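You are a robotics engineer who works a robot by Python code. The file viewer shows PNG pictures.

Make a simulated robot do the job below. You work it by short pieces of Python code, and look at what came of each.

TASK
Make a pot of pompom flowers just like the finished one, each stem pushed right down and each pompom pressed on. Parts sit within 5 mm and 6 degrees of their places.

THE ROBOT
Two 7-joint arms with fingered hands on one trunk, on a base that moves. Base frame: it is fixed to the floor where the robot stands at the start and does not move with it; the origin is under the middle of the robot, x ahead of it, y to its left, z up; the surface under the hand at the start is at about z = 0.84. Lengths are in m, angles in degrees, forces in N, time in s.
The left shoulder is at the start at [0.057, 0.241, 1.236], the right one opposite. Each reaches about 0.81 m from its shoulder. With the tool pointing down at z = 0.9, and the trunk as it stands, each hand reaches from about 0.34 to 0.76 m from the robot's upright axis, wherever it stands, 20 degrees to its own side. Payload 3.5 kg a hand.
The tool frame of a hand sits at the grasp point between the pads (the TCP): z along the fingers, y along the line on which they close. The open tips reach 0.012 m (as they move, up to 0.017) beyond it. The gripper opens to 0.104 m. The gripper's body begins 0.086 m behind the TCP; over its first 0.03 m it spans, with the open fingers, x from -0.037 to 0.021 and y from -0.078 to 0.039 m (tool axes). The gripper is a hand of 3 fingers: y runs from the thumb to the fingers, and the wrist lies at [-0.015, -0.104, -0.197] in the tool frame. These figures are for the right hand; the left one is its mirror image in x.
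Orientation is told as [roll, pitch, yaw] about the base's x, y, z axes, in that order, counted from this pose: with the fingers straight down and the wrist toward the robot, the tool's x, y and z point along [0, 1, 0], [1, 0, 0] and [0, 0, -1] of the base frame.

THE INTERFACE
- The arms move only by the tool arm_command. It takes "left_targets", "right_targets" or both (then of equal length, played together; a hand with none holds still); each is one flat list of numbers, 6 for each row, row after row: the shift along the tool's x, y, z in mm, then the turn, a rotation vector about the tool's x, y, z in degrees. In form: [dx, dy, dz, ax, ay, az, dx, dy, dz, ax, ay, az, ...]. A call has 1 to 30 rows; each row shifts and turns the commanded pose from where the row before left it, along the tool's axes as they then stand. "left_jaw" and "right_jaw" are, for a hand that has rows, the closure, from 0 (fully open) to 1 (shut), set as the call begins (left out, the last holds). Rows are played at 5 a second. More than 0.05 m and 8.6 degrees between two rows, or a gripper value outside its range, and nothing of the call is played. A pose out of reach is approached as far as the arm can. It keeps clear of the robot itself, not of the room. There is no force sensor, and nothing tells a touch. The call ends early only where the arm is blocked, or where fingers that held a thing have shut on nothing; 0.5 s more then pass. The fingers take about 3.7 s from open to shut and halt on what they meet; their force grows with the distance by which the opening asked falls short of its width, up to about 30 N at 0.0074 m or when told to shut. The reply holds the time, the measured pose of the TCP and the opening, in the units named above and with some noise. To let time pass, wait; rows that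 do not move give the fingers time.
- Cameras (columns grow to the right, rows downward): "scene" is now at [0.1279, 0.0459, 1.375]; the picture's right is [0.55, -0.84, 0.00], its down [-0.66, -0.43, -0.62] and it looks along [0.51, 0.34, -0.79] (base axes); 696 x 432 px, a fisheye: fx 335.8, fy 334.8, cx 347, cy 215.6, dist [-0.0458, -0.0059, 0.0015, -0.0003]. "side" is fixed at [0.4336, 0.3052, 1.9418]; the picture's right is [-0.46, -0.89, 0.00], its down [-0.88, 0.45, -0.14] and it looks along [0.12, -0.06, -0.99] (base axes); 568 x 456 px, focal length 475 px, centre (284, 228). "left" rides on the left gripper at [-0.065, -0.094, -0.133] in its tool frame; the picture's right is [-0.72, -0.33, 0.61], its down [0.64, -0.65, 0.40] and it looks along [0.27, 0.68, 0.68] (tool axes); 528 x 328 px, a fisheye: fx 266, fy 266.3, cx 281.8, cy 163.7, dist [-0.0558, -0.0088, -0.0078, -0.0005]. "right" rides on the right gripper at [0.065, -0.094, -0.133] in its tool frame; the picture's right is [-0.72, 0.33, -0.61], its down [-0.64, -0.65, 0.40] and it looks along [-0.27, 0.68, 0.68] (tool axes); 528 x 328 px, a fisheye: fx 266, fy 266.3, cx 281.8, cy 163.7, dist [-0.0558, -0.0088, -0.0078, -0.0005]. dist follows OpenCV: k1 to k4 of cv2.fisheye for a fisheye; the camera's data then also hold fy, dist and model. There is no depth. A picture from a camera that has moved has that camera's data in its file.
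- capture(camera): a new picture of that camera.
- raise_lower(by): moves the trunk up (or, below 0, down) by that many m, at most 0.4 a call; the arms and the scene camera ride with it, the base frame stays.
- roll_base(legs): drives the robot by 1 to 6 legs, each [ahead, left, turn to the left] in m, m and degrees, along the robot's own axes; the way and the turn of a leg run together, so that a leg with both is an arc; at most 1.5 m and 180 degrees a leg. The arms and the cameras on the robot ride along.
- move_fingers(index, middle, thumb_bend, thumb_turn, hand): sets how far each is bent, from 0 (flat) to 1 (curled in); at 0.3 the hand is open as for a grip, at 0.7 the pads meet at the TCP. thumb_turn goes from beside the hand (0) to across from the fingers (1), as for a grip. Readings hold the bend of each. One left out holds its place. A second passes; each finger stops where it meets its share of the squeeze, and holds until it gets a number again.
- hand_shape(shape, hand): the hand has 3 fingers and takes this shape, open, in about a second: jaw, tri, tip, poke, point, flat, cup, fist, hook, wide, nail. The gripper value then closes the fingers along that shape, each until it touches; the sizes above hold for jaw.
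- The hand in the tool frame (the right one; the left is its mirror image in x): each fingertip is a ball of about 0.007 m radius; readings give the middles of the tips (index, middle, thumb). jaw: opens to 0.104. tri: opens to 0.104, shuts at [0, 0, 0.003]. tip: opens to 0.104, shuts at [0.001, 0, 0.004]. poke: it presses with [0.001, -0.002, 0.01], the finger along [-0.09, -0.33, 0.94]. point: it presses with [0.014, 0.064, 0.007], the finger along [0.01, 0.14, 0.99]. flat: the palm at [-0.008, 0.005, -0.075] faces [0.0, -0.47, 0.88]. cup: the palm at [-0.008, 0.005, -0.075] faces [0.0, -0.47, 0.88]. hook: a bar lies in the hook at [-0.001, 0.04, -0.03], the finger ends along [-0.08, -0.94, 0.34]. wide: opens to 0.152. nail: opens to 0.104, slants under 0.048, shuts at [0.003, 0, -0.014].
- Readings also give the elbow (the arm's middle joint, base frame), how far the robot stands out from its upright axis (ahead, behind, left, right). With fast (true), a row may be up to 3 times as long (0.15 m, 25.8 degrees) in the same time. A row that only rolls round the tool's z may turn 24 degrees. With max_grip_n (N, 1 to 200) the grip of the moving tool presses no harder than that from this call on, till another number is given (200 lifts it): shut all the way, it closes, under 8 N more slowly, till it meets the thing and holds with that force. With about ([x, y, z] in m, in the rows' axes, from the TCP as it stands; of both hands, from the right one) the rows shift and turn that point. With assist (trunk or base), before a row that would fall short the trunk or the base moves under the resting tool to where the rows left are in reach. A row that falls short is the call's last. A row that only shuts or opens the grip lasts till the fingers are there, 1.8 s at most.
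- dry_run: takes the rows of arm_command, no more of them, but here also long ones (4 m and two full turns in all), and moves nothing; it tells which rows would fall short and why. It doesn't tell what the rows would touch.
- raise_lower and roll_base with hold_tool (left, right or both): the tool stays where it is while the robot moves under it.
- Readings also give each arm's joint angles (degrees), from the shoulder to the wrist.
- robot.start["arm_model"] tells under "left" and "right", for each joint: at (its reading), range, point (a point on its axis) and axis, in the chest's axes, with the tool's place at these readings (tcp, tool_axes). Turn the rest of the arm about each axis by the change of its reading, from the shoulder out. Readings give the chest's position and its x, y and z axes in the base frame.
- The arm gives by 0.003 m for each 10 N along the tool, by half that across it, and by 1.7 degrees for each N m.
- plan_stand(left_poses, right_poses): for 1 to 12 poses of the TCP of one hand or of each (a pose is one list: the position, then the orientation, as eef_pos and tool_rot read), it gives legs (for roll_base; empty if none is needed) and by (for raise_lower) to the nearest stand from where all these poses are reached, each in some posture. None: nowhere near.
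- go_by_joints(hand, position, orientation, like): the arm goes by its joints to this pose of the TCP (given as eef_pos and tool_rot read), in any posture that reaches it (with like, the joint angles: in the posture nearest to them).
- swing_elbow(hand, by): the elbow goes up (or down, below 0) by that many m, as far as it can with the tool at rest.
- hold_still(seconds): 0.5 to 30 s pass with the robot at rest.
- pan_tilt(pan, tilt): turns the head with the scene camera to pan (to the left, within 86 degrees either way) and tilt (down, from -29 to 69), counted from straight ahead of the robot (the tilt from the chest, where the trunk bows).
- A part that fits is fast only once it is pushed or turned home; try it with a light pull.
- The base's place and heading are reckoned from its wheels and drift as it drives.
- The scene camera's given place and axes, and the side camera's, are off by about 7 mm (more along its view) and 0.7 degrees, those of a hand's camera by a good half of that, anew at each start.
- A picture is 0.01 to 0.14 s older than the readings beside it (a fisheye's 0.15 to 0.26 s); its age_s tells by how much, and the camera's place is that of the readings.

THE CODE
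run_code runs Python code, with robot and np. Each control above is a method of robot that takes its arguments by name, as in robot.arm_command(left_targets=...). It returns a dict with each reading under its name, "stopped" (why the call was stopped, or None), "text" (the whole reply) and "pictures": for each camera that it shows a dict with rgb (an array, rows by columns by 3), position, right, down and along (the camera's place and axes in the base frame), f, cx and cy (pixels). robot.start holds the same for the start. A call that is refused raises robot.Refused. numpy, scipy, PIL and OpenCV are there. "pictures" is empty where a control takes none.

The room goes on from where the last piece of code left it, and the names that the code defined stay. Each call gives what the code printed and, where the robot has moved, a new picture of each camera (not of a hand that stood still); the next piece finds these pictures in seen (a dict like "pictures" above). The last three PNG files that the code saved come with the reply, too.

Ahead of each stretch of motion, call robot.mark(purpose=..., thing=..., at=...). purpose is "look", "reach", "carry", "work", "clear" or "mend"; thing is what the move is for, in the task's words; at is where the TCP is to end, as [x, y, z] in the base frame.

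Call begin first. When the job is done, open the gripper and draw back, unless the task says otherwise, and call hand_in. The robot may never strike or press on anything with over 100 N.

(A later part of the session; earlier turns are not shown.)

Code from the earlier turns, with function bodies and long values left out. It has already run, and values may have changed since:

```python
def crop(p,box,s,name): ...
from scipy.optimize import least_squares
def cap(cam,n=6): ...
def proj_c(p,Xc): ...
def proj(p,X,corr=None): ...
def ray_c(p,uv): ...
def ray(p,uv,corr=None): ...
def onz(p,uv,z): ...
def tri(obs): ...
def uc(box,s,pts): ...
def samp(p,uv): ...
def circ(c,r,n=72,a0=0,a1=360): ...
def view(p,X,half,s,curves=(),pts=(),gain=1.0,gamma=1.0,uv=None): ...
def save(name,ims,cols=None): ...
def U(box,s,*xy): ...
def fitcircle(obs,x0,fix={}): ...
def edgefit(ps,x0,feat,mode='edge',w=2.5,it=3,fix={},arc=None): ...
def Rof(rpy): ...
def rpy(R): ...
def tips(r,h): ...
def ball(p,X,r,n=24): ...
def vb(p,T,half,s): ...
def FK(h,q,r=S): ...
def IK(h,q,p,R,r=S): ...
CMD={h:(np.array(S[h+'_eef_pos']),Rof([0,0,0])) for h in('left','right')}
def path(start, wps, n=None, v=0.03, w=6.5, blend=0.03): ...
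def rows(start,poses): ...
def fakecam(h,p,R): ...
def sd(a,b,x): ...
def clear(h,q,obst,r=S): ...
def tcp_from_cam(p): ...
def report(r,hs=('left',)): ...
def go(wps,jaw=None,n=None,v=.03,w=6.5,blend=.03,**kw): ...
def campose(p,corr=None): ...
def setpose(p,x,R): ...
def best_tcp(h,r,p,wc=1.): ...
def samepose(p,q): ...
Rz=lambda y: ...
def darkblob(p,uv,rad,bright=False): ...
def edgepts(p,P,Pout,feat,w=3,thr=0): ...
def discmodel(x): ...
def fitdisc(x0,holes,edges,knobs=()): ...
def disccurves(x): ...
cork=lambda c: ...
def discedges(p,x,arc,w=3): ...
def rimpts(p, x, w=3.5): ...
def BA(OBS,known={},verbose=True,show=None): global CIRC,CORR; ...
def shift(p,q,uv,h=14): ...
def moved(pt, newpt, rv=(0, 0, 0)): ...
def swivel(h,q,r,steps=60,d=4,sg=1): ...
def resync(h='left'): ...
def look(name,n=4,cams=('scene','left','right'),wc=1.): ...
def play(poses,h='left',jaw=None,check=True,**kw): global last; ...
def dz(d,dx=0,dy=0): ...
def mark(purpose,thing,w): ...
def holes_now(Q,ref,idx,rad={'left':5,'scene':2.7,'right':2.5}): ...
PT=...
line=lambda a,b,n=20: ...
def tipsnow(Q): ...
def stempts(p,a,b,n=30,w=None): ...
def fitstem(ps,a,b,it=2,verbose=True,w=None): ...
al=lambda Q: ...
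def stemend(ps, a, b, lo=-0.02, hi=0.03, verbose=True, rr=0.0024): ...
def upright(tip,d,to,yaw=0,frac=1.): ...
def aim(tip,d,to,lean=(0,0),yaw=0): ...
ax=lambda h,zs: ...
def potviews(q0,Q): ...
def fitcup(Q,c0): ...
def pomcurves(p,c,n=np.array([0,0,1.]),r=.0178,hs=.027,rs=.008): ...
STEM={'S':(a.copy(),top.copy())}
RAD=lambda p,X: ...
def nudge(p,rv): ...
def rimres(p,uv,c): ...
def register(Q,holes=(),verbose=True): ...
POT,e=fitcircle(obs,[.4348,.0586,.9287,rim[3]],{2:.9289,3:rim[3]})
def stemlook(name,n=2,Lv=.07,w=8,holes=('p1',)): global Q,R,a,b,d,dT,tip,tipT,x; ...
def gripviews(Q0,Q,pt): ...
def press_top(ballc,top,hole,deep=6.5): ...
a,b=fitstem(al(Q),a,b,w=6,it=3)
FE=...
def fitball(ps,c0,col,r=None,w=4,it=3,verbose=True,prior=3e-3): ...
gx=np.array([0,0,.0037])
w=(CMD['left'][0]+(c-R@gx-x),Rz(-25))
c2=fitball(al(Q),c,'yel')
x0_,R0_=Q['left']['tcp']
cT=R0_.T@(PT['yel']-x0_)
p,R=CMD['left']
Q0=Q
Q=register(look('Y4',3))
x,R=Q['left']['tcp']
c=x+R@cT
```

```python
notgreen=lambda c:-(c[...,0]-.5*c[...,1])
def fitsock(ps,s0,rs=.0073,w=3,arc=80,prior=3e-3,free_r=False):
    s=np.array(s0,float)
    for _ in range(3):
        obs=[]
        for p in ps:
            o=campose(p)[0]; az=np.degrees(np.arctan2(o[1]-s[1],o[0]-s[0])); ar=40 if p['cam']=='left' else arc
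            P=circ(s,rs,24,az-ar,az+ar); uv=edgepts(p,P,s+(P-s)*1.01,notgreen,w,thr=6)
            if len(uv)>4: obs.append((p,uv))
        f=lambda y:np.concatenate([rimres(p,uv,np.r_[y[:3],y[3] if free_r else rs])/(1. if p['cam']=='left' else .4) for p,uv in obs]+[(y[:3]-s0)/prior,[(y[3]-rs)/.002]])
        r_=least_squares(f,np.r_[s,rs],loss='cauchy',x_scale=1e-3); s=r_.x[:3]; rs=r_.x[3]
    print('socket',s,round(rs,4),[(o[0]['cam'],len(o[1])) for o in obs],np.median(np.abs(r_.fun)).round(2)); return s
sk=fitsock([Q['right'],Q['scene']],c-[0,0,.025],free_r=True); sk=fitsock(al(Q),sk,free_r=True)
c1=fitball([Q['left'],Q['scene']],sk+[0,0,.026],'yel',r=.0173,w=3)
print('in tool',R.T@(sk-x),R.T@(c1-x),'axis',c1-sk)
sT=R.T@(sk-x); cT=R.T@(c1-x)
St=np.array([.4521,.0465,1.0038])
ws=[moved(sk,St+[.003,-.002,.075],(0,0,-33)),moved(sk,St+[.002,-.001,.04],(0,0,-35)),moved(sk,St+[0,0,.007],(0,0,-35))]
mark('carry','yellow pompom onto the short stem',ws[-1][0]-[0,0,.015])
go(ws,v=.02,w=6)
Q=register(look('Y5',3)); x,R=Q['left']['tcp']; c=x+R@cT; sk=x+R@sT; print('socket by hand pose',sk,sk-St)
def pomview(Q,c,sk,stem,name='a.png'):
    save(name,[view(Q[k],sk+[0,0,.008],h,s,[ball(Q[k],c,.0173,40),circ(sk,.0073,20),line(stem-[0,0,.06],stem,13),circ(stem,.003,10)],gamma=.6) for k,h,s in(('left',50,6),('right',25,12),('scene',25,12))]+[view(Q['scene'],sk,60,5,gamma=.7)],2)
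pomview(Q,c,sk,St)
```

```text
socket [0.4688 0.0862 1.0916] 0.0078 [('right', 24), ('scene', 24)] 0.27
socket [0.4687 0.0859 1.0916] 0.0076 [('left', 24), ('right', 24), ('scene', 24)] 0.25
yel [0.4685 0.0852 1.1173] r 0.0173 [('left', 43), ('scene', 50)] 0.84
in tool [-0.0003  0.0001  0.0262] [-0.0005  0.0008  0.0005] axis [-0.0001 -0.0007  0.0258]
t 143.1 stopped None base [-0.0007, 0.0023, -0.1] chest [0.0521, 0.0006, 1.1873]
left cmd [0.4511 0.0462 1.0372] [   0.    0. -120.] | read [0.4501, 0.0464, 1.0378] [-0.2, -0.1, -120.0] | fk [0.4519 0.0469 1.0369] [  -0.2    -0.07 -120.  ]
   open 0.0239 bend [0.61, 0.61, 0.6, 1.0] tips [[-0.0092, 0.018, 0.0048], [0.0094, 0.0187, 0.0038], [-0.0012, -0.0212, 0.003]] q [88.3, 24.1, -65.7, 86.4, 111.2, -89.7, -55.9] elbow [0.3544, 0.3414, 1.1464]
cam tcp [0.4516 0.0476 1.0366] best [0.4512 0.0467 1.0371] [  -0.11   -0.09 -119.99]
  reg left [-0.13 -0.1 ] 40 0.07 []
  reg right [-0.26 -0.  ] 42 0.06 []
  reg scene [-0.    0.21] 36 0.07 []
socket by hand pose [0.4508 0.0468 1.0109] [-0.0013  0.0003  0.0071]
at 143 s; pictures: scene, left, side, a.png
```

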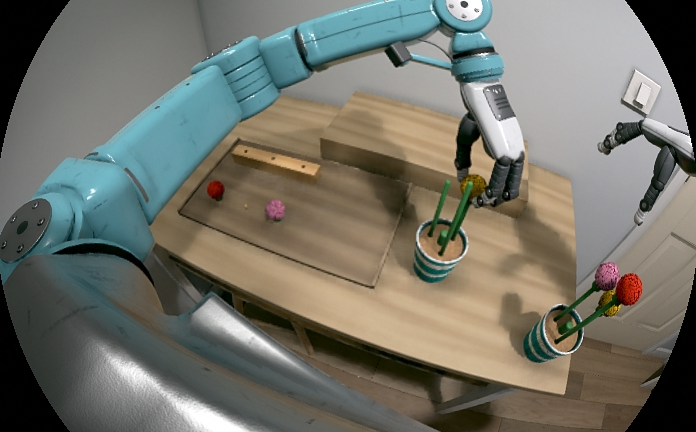

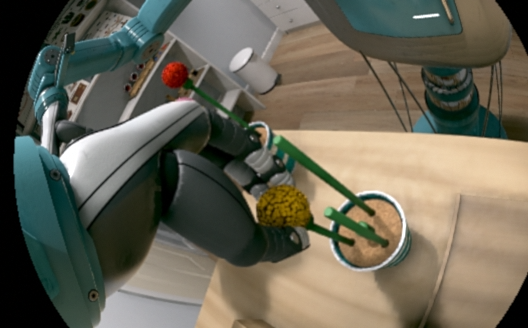

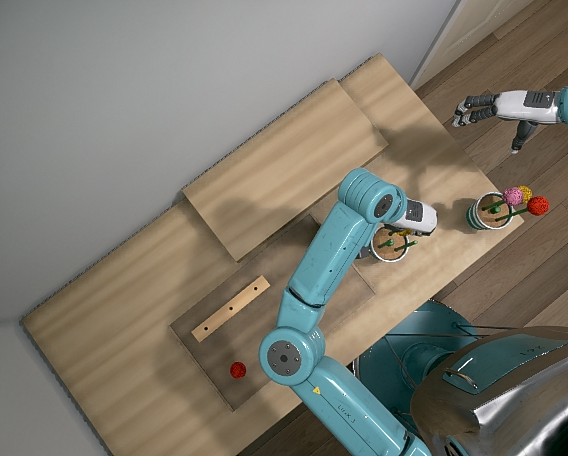

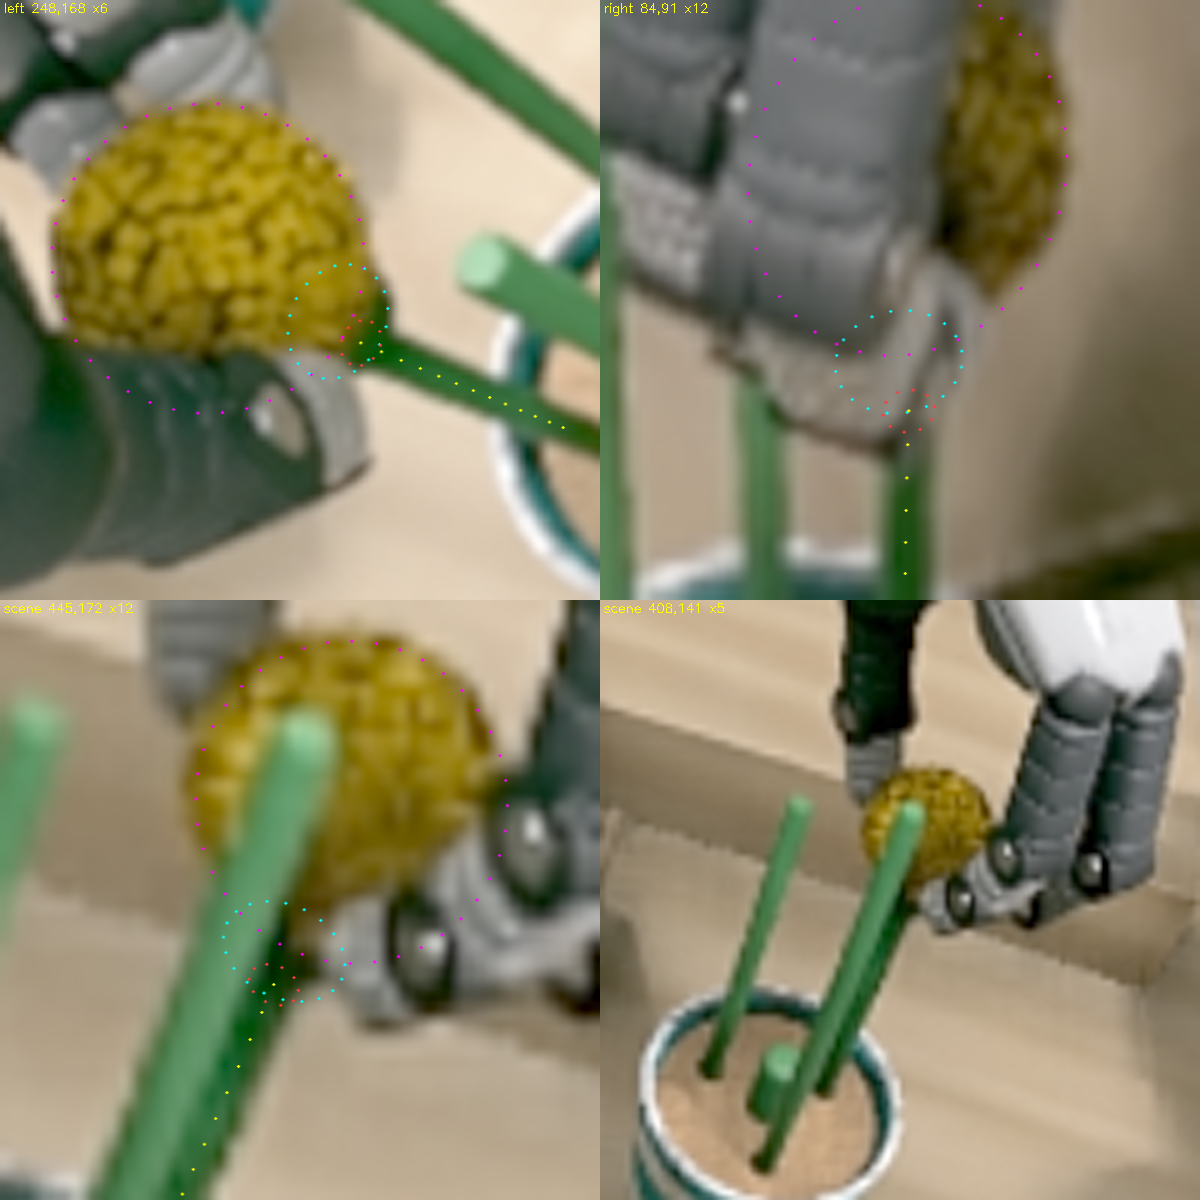

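```python
c1=fitball(al(Q),c,'yel',r=.0173,w=3,prior=1e-3); print(c1-c)
Q0=Q
mark('work','press the yellow pompom on',dz(-.019,.0011,-.0006))
go([dz(-.003,.0011,-.0006),dz(-.0125,.0011,-.0006)],n=7,v=.004,blend=.001)
def pomlook(name,key,St,col,wc=0):
    global Q,x,R,c,sk,a,b
    Q=register(look(name,2,wc=wc),verbose=False); x,R=Q['left']['tcp']; c=x+R@cT; sk=x+R@sT; print('by hand pose: ball',c,'socket-stem',sk-St)
    a,b=fitstem(al(Q),PT[key]+[0,0,.005],St-[0,0,.022],w=4,it=2)
    save('a.png',[view(q['left'],0,41,6,gamma=.6,uv=(293,215)) for q in (Q0,Q)]+[view(Q['left'],PT[key]+[0,0,.02],49,5,[line(PT[key],St),circ(POT[:3],POT[3])],gamma=.7)]+[view(Q[k],St-[0,0,.025],61,4,[line(PT[key],St),circ(POT[:3],POT[3]),ball(Q[k],c,.0173,30)],gamma=.7) for k in('right','scene')]+[view(Q['scene'],c,24,10,[ball(Q['scene'],c,.0173,30)],gamma=.7)],3)
pomlook('Y6','p2',St,'yel')
```

```text
yel [0.4504 0.0477 1.0374] r 0.0173 [('left', 44), ('right', 24), ('scene', 45)] 0.76
[0.0001 0.0014 0.0008]
t 144.7 stopped None base [-0.0007, 0.0023, -0.1] chest [0.0522, 0.0006, 1.1873]
left cmd [0.4522 0.0456 1.0247] [   0.    0. -120.] | read [0.4526, 0.0459, 1.0247] [-0.2, 0.0, -120.0] | fk [0.4536 0.0468 1.0245] [  -0.15   -0.01 -119.85]
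   open 0.0238 bend [0.61, 0.61, 0.6, 1.0] tips [[-0.0092, 0.018, 0.0048], [0.0084, 0.0192, 0.0026], [-0.0001, -0.0223, 0.0035]] q [87.0, 24.2, -66.1, 86.4, 110.1, -88.9, -56.7] elbow [0.354, 0.3404, 1.1388]
cam tcp [0.4526 0.048  1.0248] best [0.4529 0.0469 1.0247] [  -0.15   -0.02 -119.95]
by hand pose: ball [0.4521 0.0465 1.0242] socket-stem [ 0.0004  0.0005 -0.0053]
stem [0.4522 0.0458 0.9245] [0.4522 0.0481 0.9818] lean deg [0.03 2.3 ] [('left', 17), ('right', 19)] med res 0.02
at 145 s; pictures: scene, left, side, a.png
```

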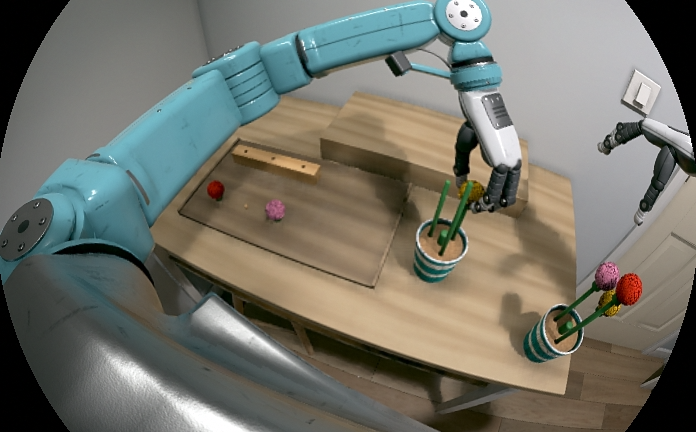

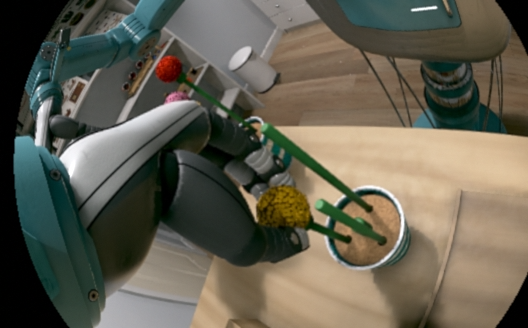

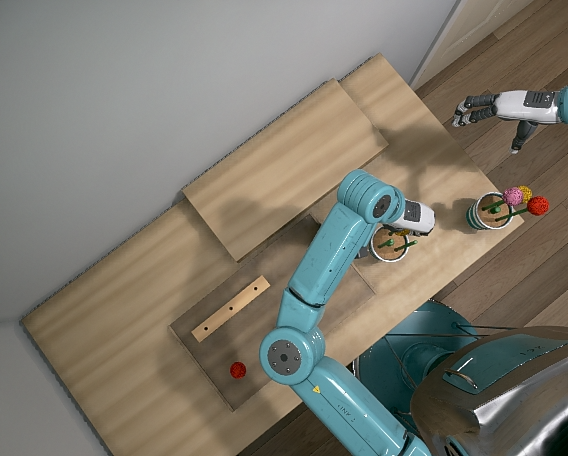

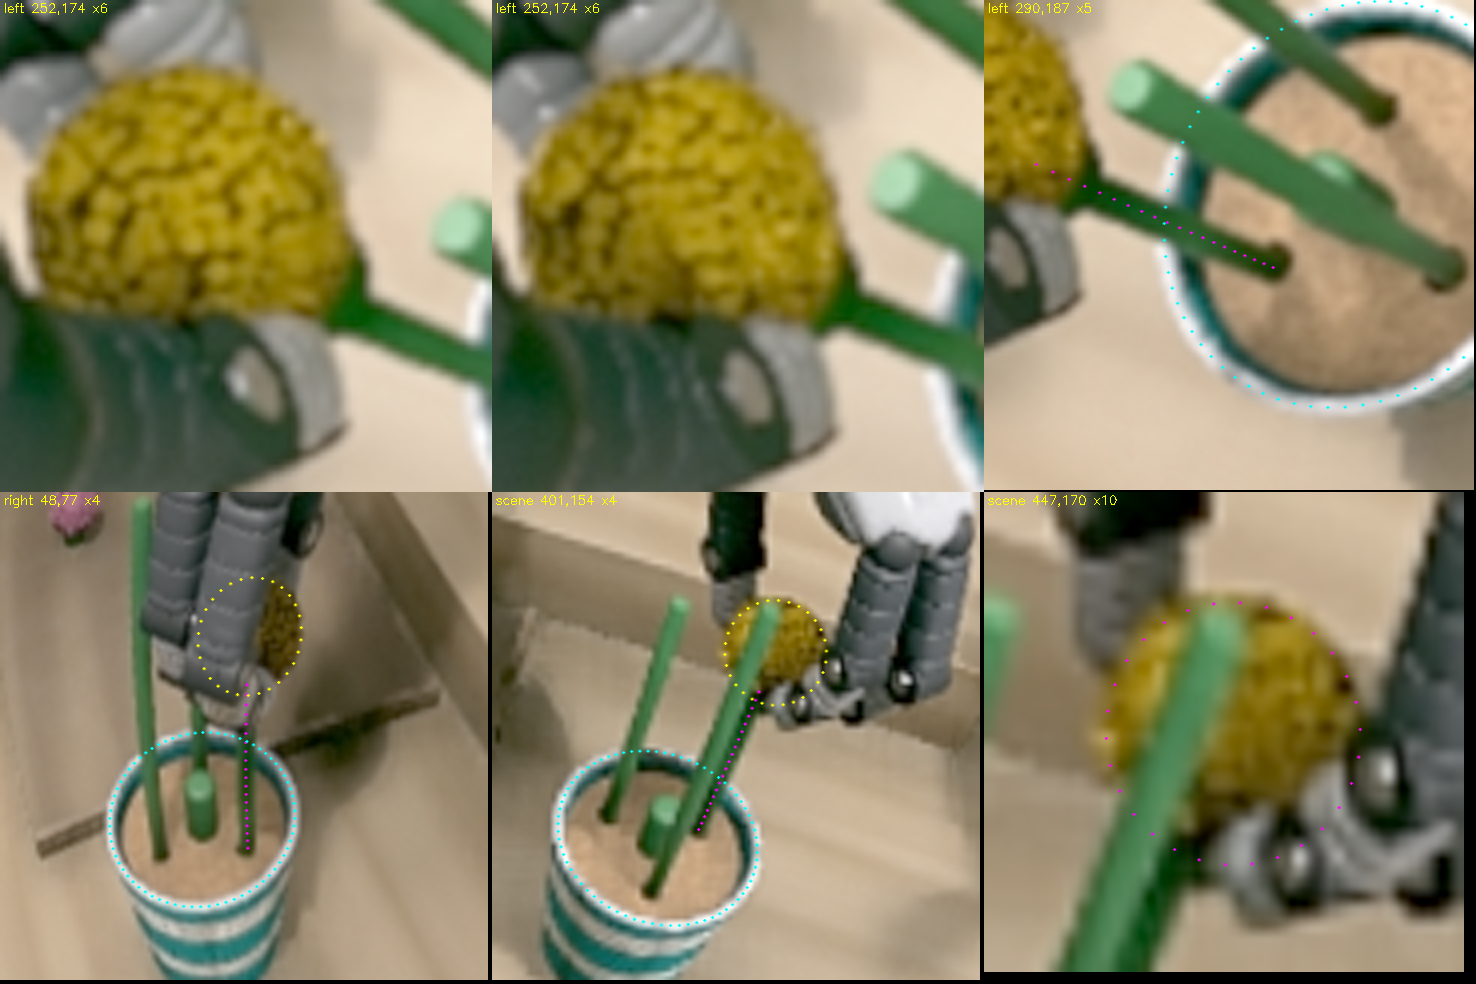

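```python
Q0=Q
go([dz(-.007,-.0002,-.0003)],n=5)
pomlook('Y7','p2',St,'yel'); c1=fitball(al(Q),c,'yel',r=.0173,w=4,prior=2e-3)
```

```text
t 146.0 stopped None base [-0.0007, 0.0023, -0.1] chest [0.0519, 0.0006, 1.1873]
left cmd [0.452  0.0453 1.0177] [   0.    0. -120.] | read [0.4511, 0.0441, 1.0202] [-0.1, -0.1, -120.0] | fk [0.4524 0.0459 1.02  ] [  -0.15   -0.12 -120.05]
   open 0.0239 bend [0.61, 0.62, 0.6, 1.0] tips [[-0.0092, 0.018, 0.0048], [0.0074, 0.0181, 0.0033], [-0.0001, -0.0223, 0.0035]] q [86.4, 24.2, -66.2, 86.6, 109.8, -88.6, -57.0] elbow [0.3539, 0.3402, 1.1364]
cam tcp [0.4519 0.0453 1.0211] best [0.4518 0.0451 1.0204] [  -0.09   -0.1  -119.99]
by hand pose: ball [0.451  0.0447 1.02  ] socket-stem [-0.0007 -0.0013 -0.0096]
stem [0.452  0.0455 0.9245] [0.4518 0.0469 0.9818] lean deg [-0.25  1.36] [('left', 18), ('right', 17)] med res 0.02
yel [0.4517 0.0466 1.0206] r 0.0173 [('left', 44), ('right', 21), ('scene', 41)] 0.86
at 146 s; pictures: scene, left, side, a.png
```

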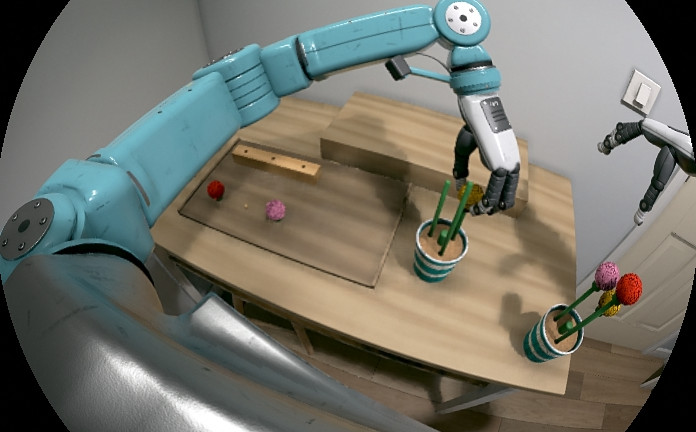

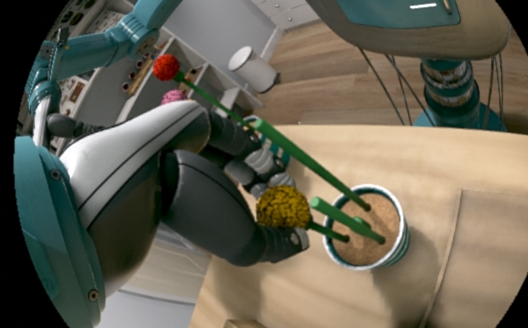

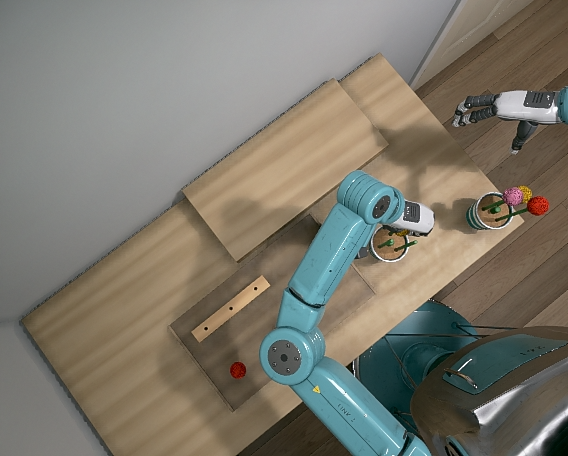

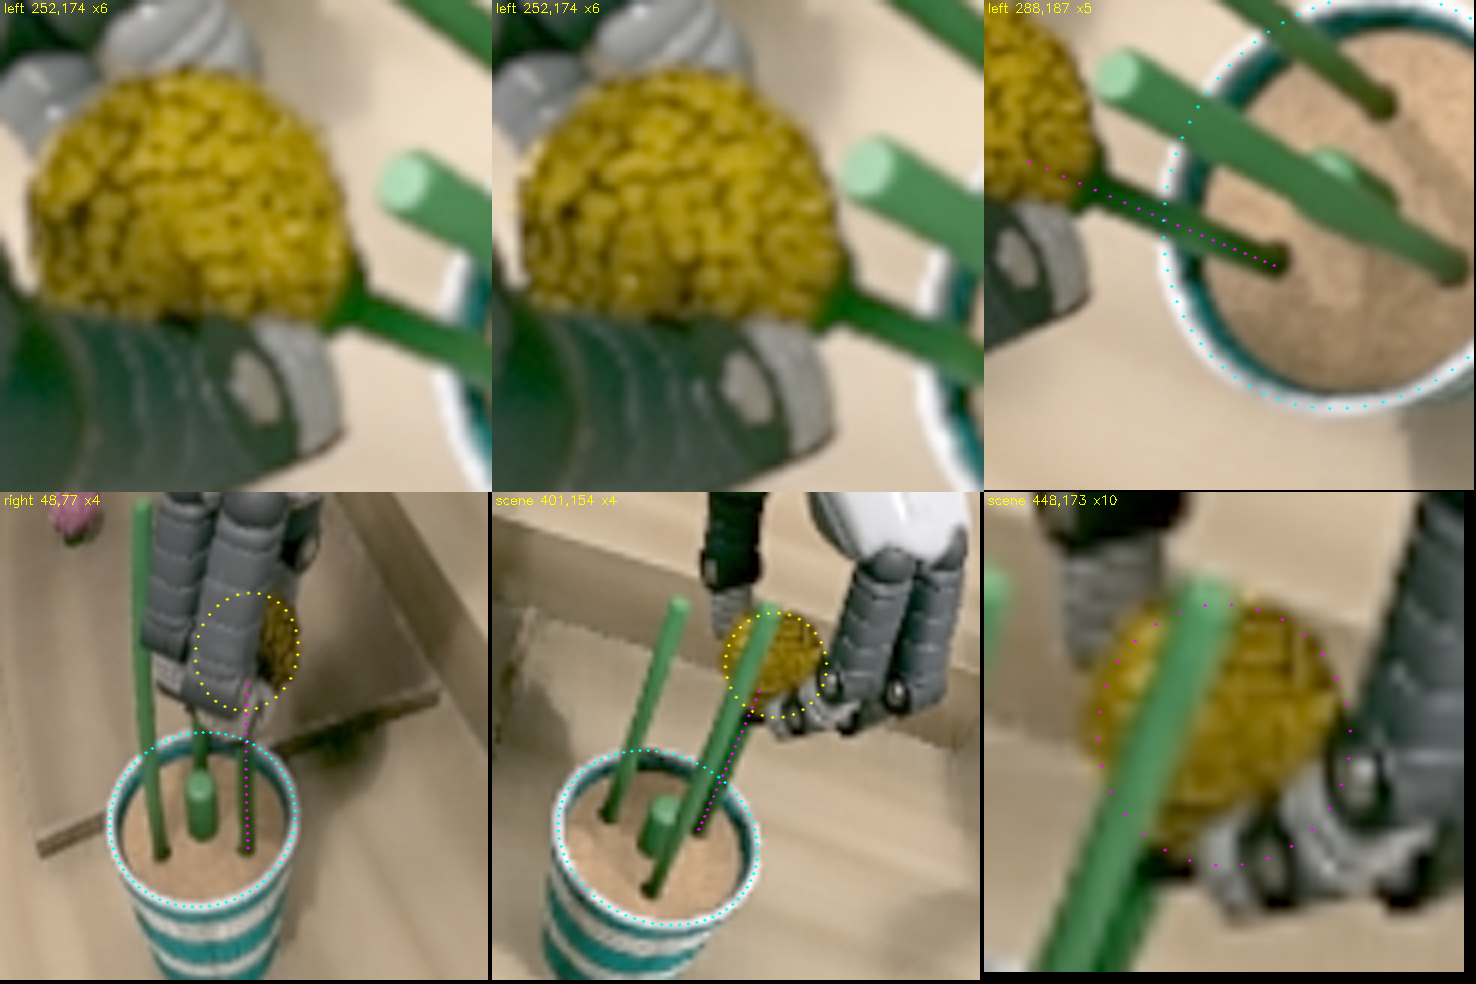

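```python
Q0=Q
go([dz(-.0028,.0002,.0004)],n=3)
pomlook('Y8','p2',St,'yel'); c1=fitball(al(Q),c,'yel',r=.0173,w=4,prior=2e-3)
import shutil; shutil.copy('a.png','b.png')
Q0=Q
go([(np.array([.4519,.0450,1.0245]),CMD['left'][1])],n=4)
pomlook('Y9','p2',St,'yel'); c1=fitball(al(Q),c,'yel',r=.0173,w=4,prior=2e-3)
def othertops(names):
    for nm in names:
        aa,t=STEM[nm]; aa,bb=fitstem(al(Q),aa,t-[0,0,.015],w=4,it=2,verbose=False); print(nm,stemend(al(Q),bb,aa,lo=-.004),'was',t)
othertops('ML')
```

```text
t 146.9 stopped None base [-0.0007, 0.0023, -0.1] chest [0.0514, -0.0003, 1.1875]
left cmd [0.4522 0.0457 1.0149] [   0.    0. -120.] | read [0.4517, 0.0449, 1.0197] [0.0, -0.2, -120.0] | fk [0.4525 0.0446 1.0188] [  -0.03   -0.14 -119.97]
   open 0.0242 bend [0.62, 0.62, 0.6, 1.0] tips [[-0.0092, 0.018, 0.0048], [0.0074, 0.0181, 0.0033], [-0.0001, -0.0223, 0.0035]] q [86.2, 24.2, -66.2, 86.6, 109.6, -88.4, -57.1] elbow [0.3539, 0.3408, 1.1367]
cam tcp [0.4513 0.0458 1.0189] best [0.4518 0.0451 1.0191] [   0.02   -0.19 -119.99]
by hand pose: ball [0.451  0.0447 1.0187] socket-stem [-0.0007 -0.0013 -0.0109]
stem [0.4521 0.0454 0.9245] [0.4519 0.0469 0.9818] lean deg [-0.18  1.47] [('left', 19), ('right', 17)] med res 0.03
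yel [0.452  0.0464 1.0199] r 0.0173 [('left', 44), ('right', 19), ('scene', 41)] 0.78
t 148.0 stopped None base [-0.0007, 0.0023, -0.1] chest [0.0524, -0.0002, 1.187]
left cmd [0.4519 0.045  1.0245] [   0.    0. -120.] | read [0.4524, 0.0451, 1.0234] [-0.2, -0.1, -120.1] | fk [0.453  0.0454 1.0235] [  -0.2    -0.09 -119.93]
   open 0.0239 bend [0.61, 0.62, 0.6, 1.0] tips [[-0.009, 0.019, 0.0047], [0.0078, 0.0197, 0.0026], [-0.0008, -0.0221, 0.0026]] q [87.7, 24.5, -67.4, 86.5, 111.0, -88.0, -57.0] elbow [0.3528, 0.3411, 1.1424]
cam tcp [0.4521 0.0458 1.0245] best [0.4525 0.0454 1.0238] [  -0.16   -0.08 -119.98]
by hand pose: ball [0.4517 0.045  1.0233] socket-stem [ 0.     -0.0009 -0.0062]
stem [0.4526 0.0462 0.9245] [0.4518 0.0479 0.9818] lean deg [-0.79  1.61] [('left', 18), ('right', 17)] med res 0.02
yel [0.4514 0.0464 1.0235] r 0.0173 [('left', 44), ('right', 22), ('scene', 44)] 0.76
end offsets [ 0.0169 -0.0051  0.0175]
M [0.4379 0.0805 1.0401] was [0.4379 0.0803 1.0381]
end offsets [0.0141 0.0145 0.0152]
L [0.4155 0.0511 1.0744] was [0.4155 0.0515 1.0749]
at 148 s; pictures: scene, left, side, b.png, a.png
```

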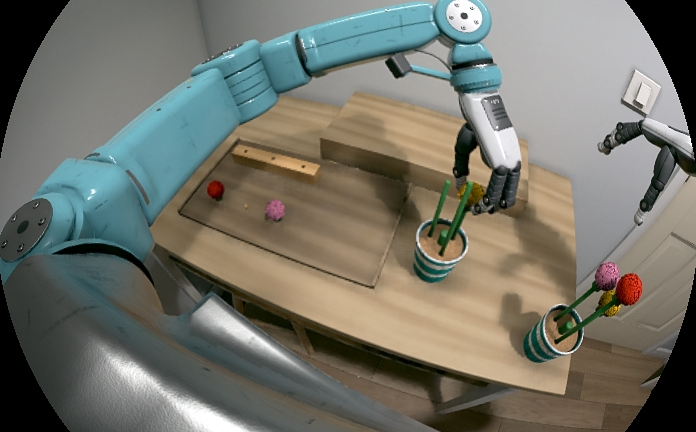

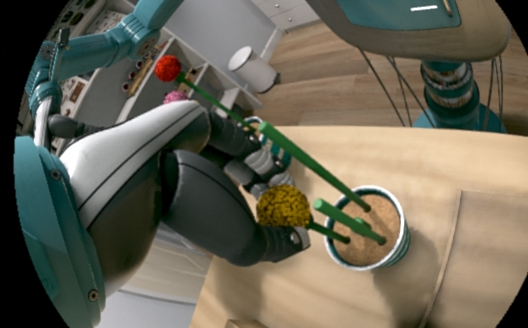

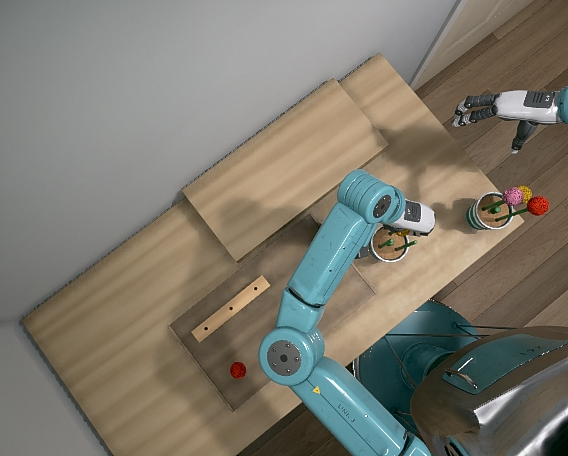

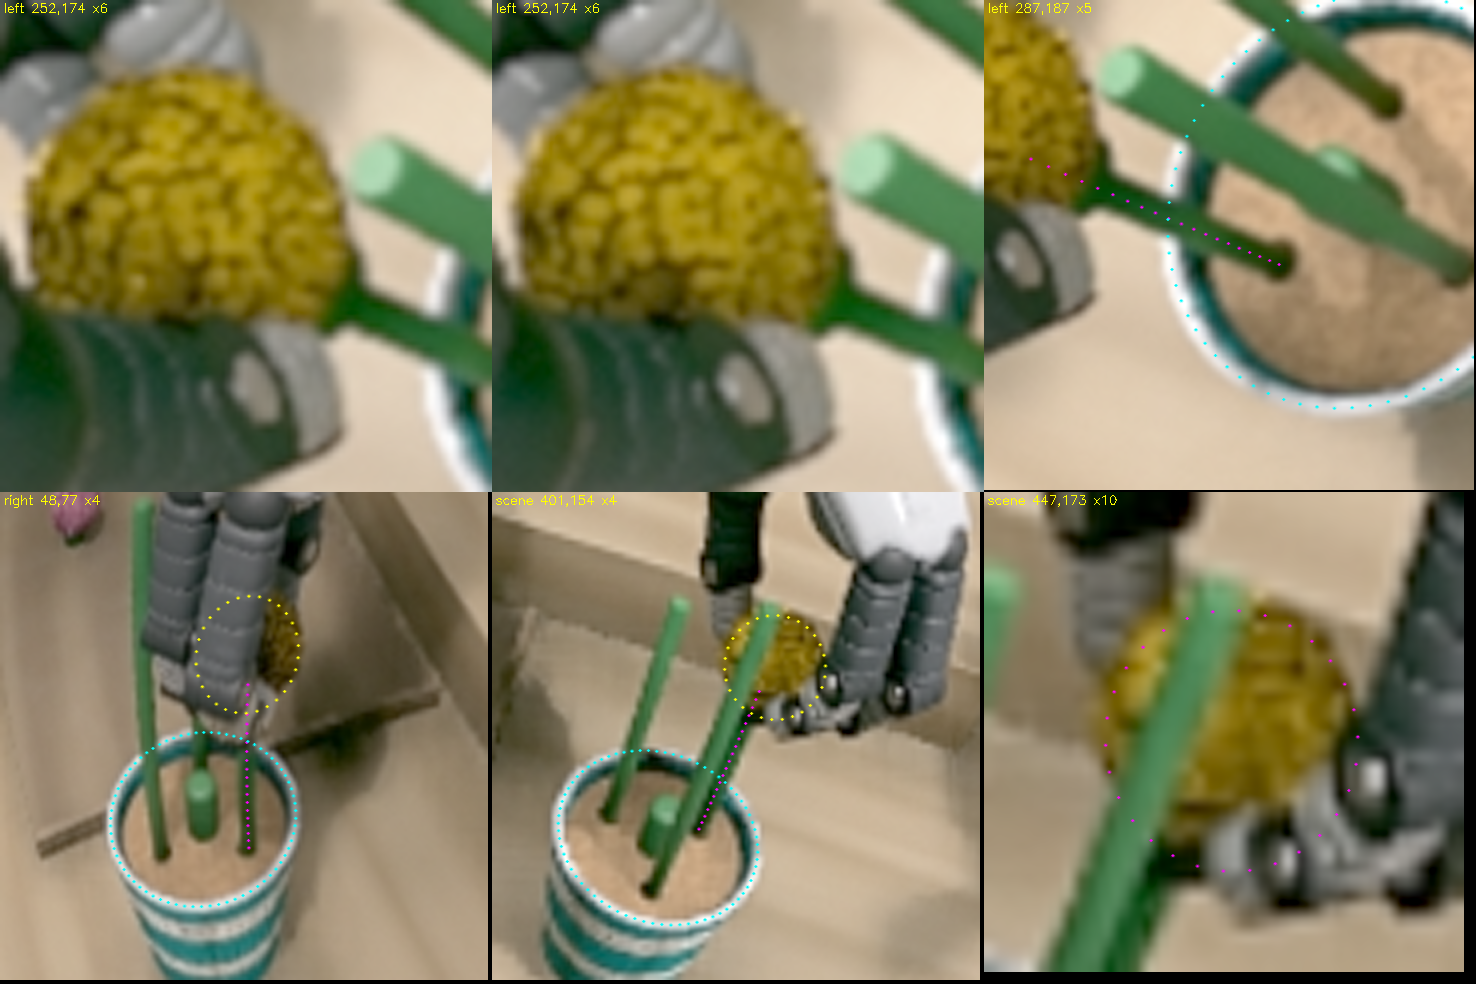

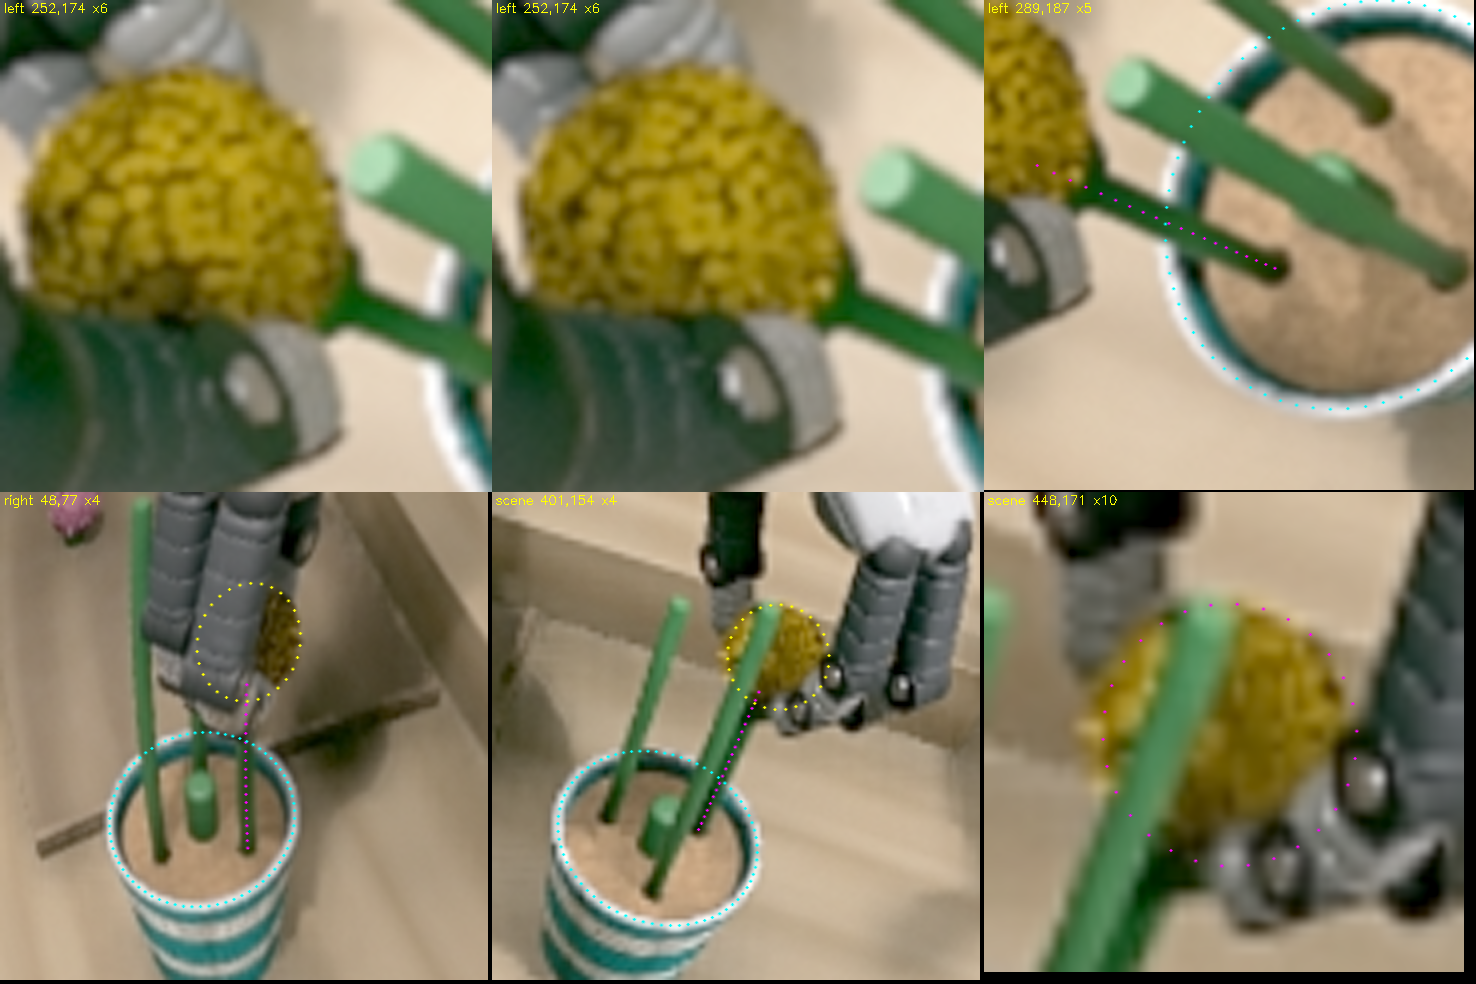

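```python
Q0=Q
go([dz(.009),dz(.010,.003,0)],n=6,v=.004,blend=.001)
pomlook('Y10','p2',St,'yel')
```

```text
t 149.6 stopped None base [-0.0007, 0.0023, -0.1] chest [0.0524, -0.0002, 1.187]
left cmd [0.4549 0.045  1.0345] [   0.    0. -120.] | read [0.4541, 0.0445, 1.0352] [-0.2, -0.1, -120.0] | fk [0.4567 0.0453 1.0338] [  -0.24   -0.11 -119.92]
   open 0.0239 bend [0.61, 0.61, 0.6, 1.0] tips [[-0.009, 0.019, 0.0047], [0.0083, 0.0195, 0.0041], [-0.0008, -0.0221, 0.0026]] q [88.8, 23.8, -66.8, 85.0, 111.6, -89.2, -57.0] elbow [0.3568, 0.3375, 1.1508]
cam tcp [0.4559 0.0457 1.0347] best [0.4556 0.0452 1.0346] [  -0.16   -0.11 -119.94]
by hand pose: ball [0.4548 0.0447 1.0341] socket-stem [ 0.003  -0.0012  0.0045]
stem [0.4536 0.0471 0.9245] [0.4542 0.0464 0.9818] lean deg [ 0.61 -0.68] [('left', 19), ('right', 18)] med res 0.03
at 150 s; pictures: scene, left, side, a.png
```

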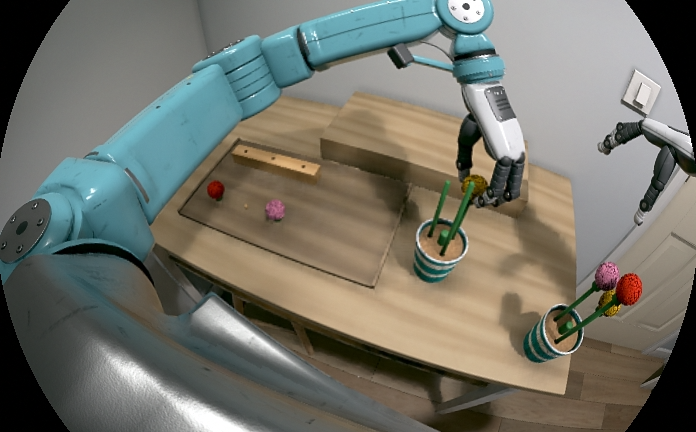

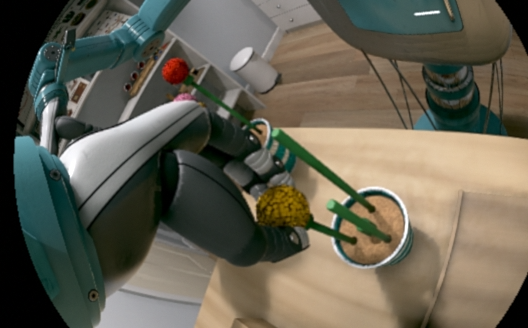

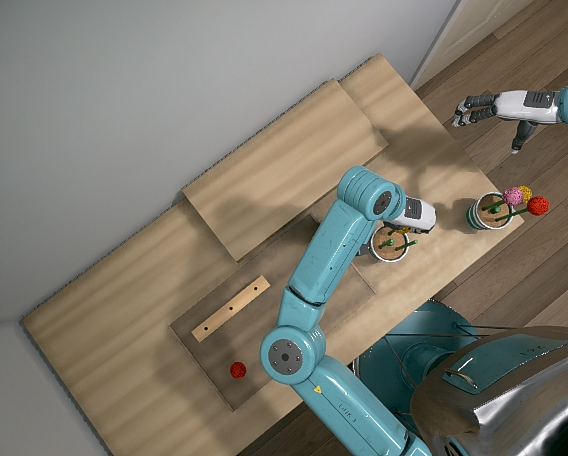

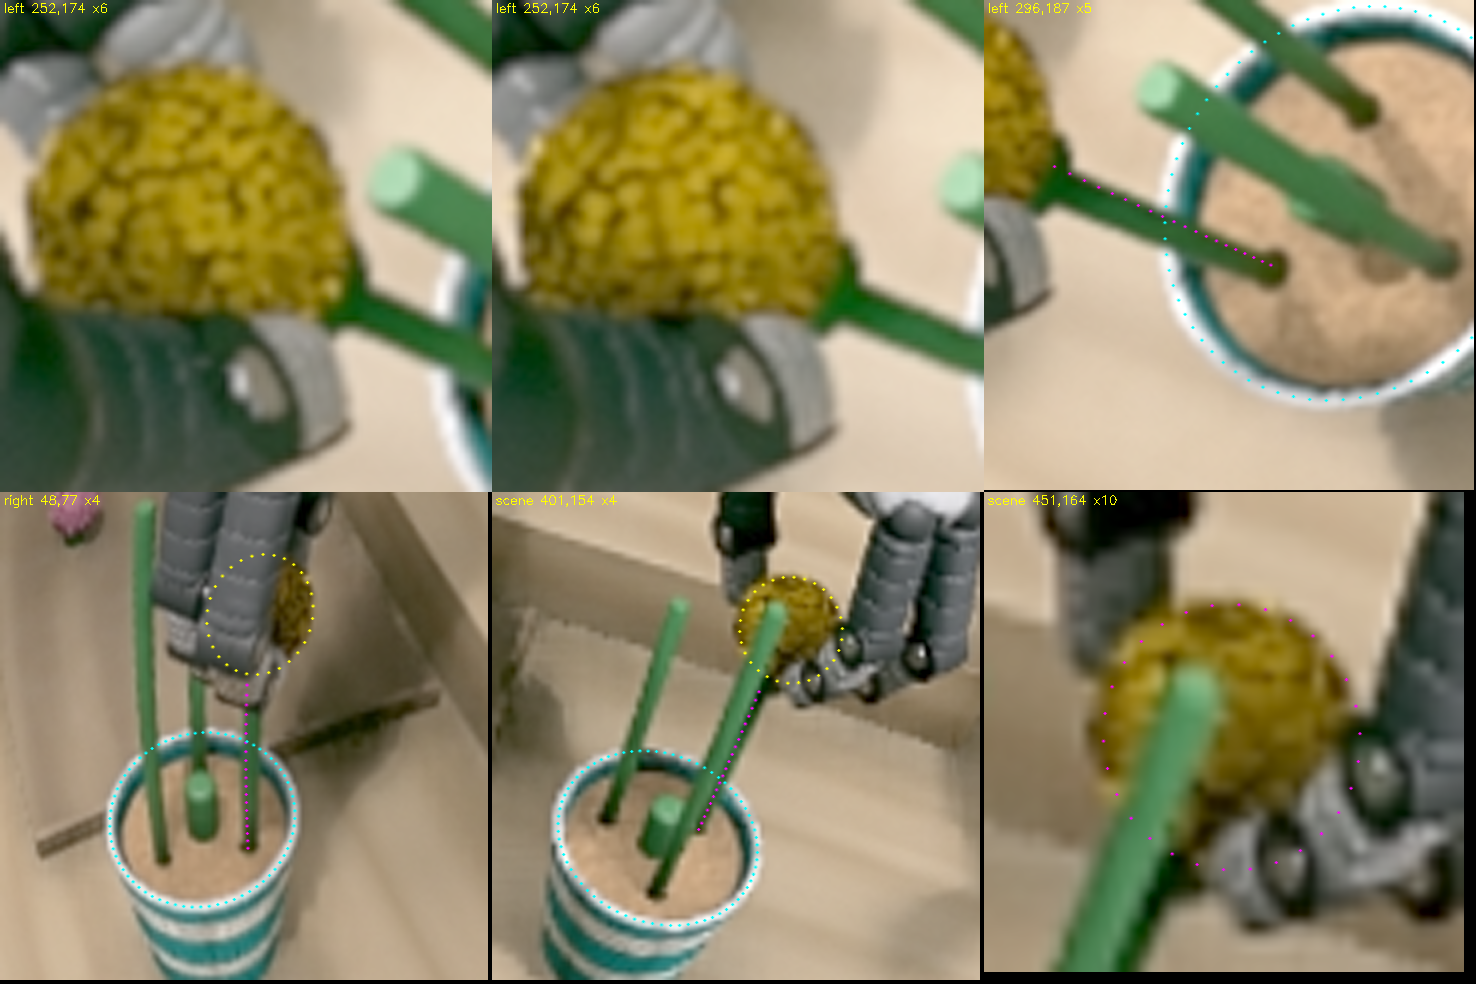

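```python
Rq=CMD['left'][1]; w=(np.array([.4532,.0460,1.0170]),Rq); mark('work','push the yellow flower right down',w)
go([(np.array([.4533,.0456,1.030]),Rq),w],n=7,v=.004,blend=.002)
w=(np.array([.456,.047,1.115]),Rz(-118)); mark('clear','yellow pompom',w)
ps=[(np.array([.4532,.0457,z]),Rq) for z in(1.0185,1.020,1.0205,1.0205)]
play(ps,jaw=.57)
Q0=Q; pomlook('Y11','p2',St,'yel',wc=1); c1=fitball(al(Q),c,'yel',r=.0173,w=4,prior=2e-3)
```

```text
t 151.2 stopped None base [-0.0007, 0.0023, -0.1] chest [0.052, -0.0002, 1.1871]
left cmd [0.4532 0.046  1.017 ] [   0.    0. -120.] | read [0.4525, 0.0462, 1.0194] [0.0, -0.3, -120.0] | fk [0.4546 0.0457 1.0197] [   0.09   -0.18 -119.94]
   open 0.0247 bend [0.61, 0.61, 0.59, 1.0] tips [[-0.009, 0.019, 0.0047], [0.0082, 0.0198, 0.0025], [-0.0001, -0.0211, 0.0023]] q [87.0, 24.5, -67.1, 86.3, 110.4, -87.9, -57.6] elbow [0.3533, 0.342, 1.1395]
t 152.5 stopped None base [-0.0007, 0.0023, -0.1] chest [0.0524, -0.0002, 1.187]
left cmd [0.4532 0.0457 1.0205] [   0.    0. -120.] | read [0.4525, 0.046, 1.0196] [-0.2, -0.1, -120.1] | fk [0.4543 0.0457 1.02  ] [  -0.1    -0.06 -119.98]
   open 0.0426 bend [0.52, 0.53, 0.54, 1.0] tips [[-0.0081, 0.0301, 0.0053], [0.0085, 0.0284, 0.0042], [0.0003, -0.0318, 0.003]] q [87.1, 24.4, -67.1, 86.3, 110.4, -88.1, -57.4] elbow [0.3521, 0.3422, 1.1383]
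cam tcp [0.4541 0.0451 1.02  ] best [0.4535 0.0456 1.02  ] [  -0.07   -0.04 -120.01]
by hand pose: ball [0.4527 0.0452 1.0195] socket-stem [ 0.0011 -0.0007 -0.01  ]
stem [0.4532 0.0466 0.9245] [0.4528 0.0472 0.9818] lean deg [-0.32  0.59] [('left', 12), ('right', 17)] med res 0.03
yel [0.4526 0.0463 1.021 ] r 0.0173 [('left', 60), ('right', 27), ('scene', 53)] 0.94
at 153 s; pictures: scene, left, side, a.png
```

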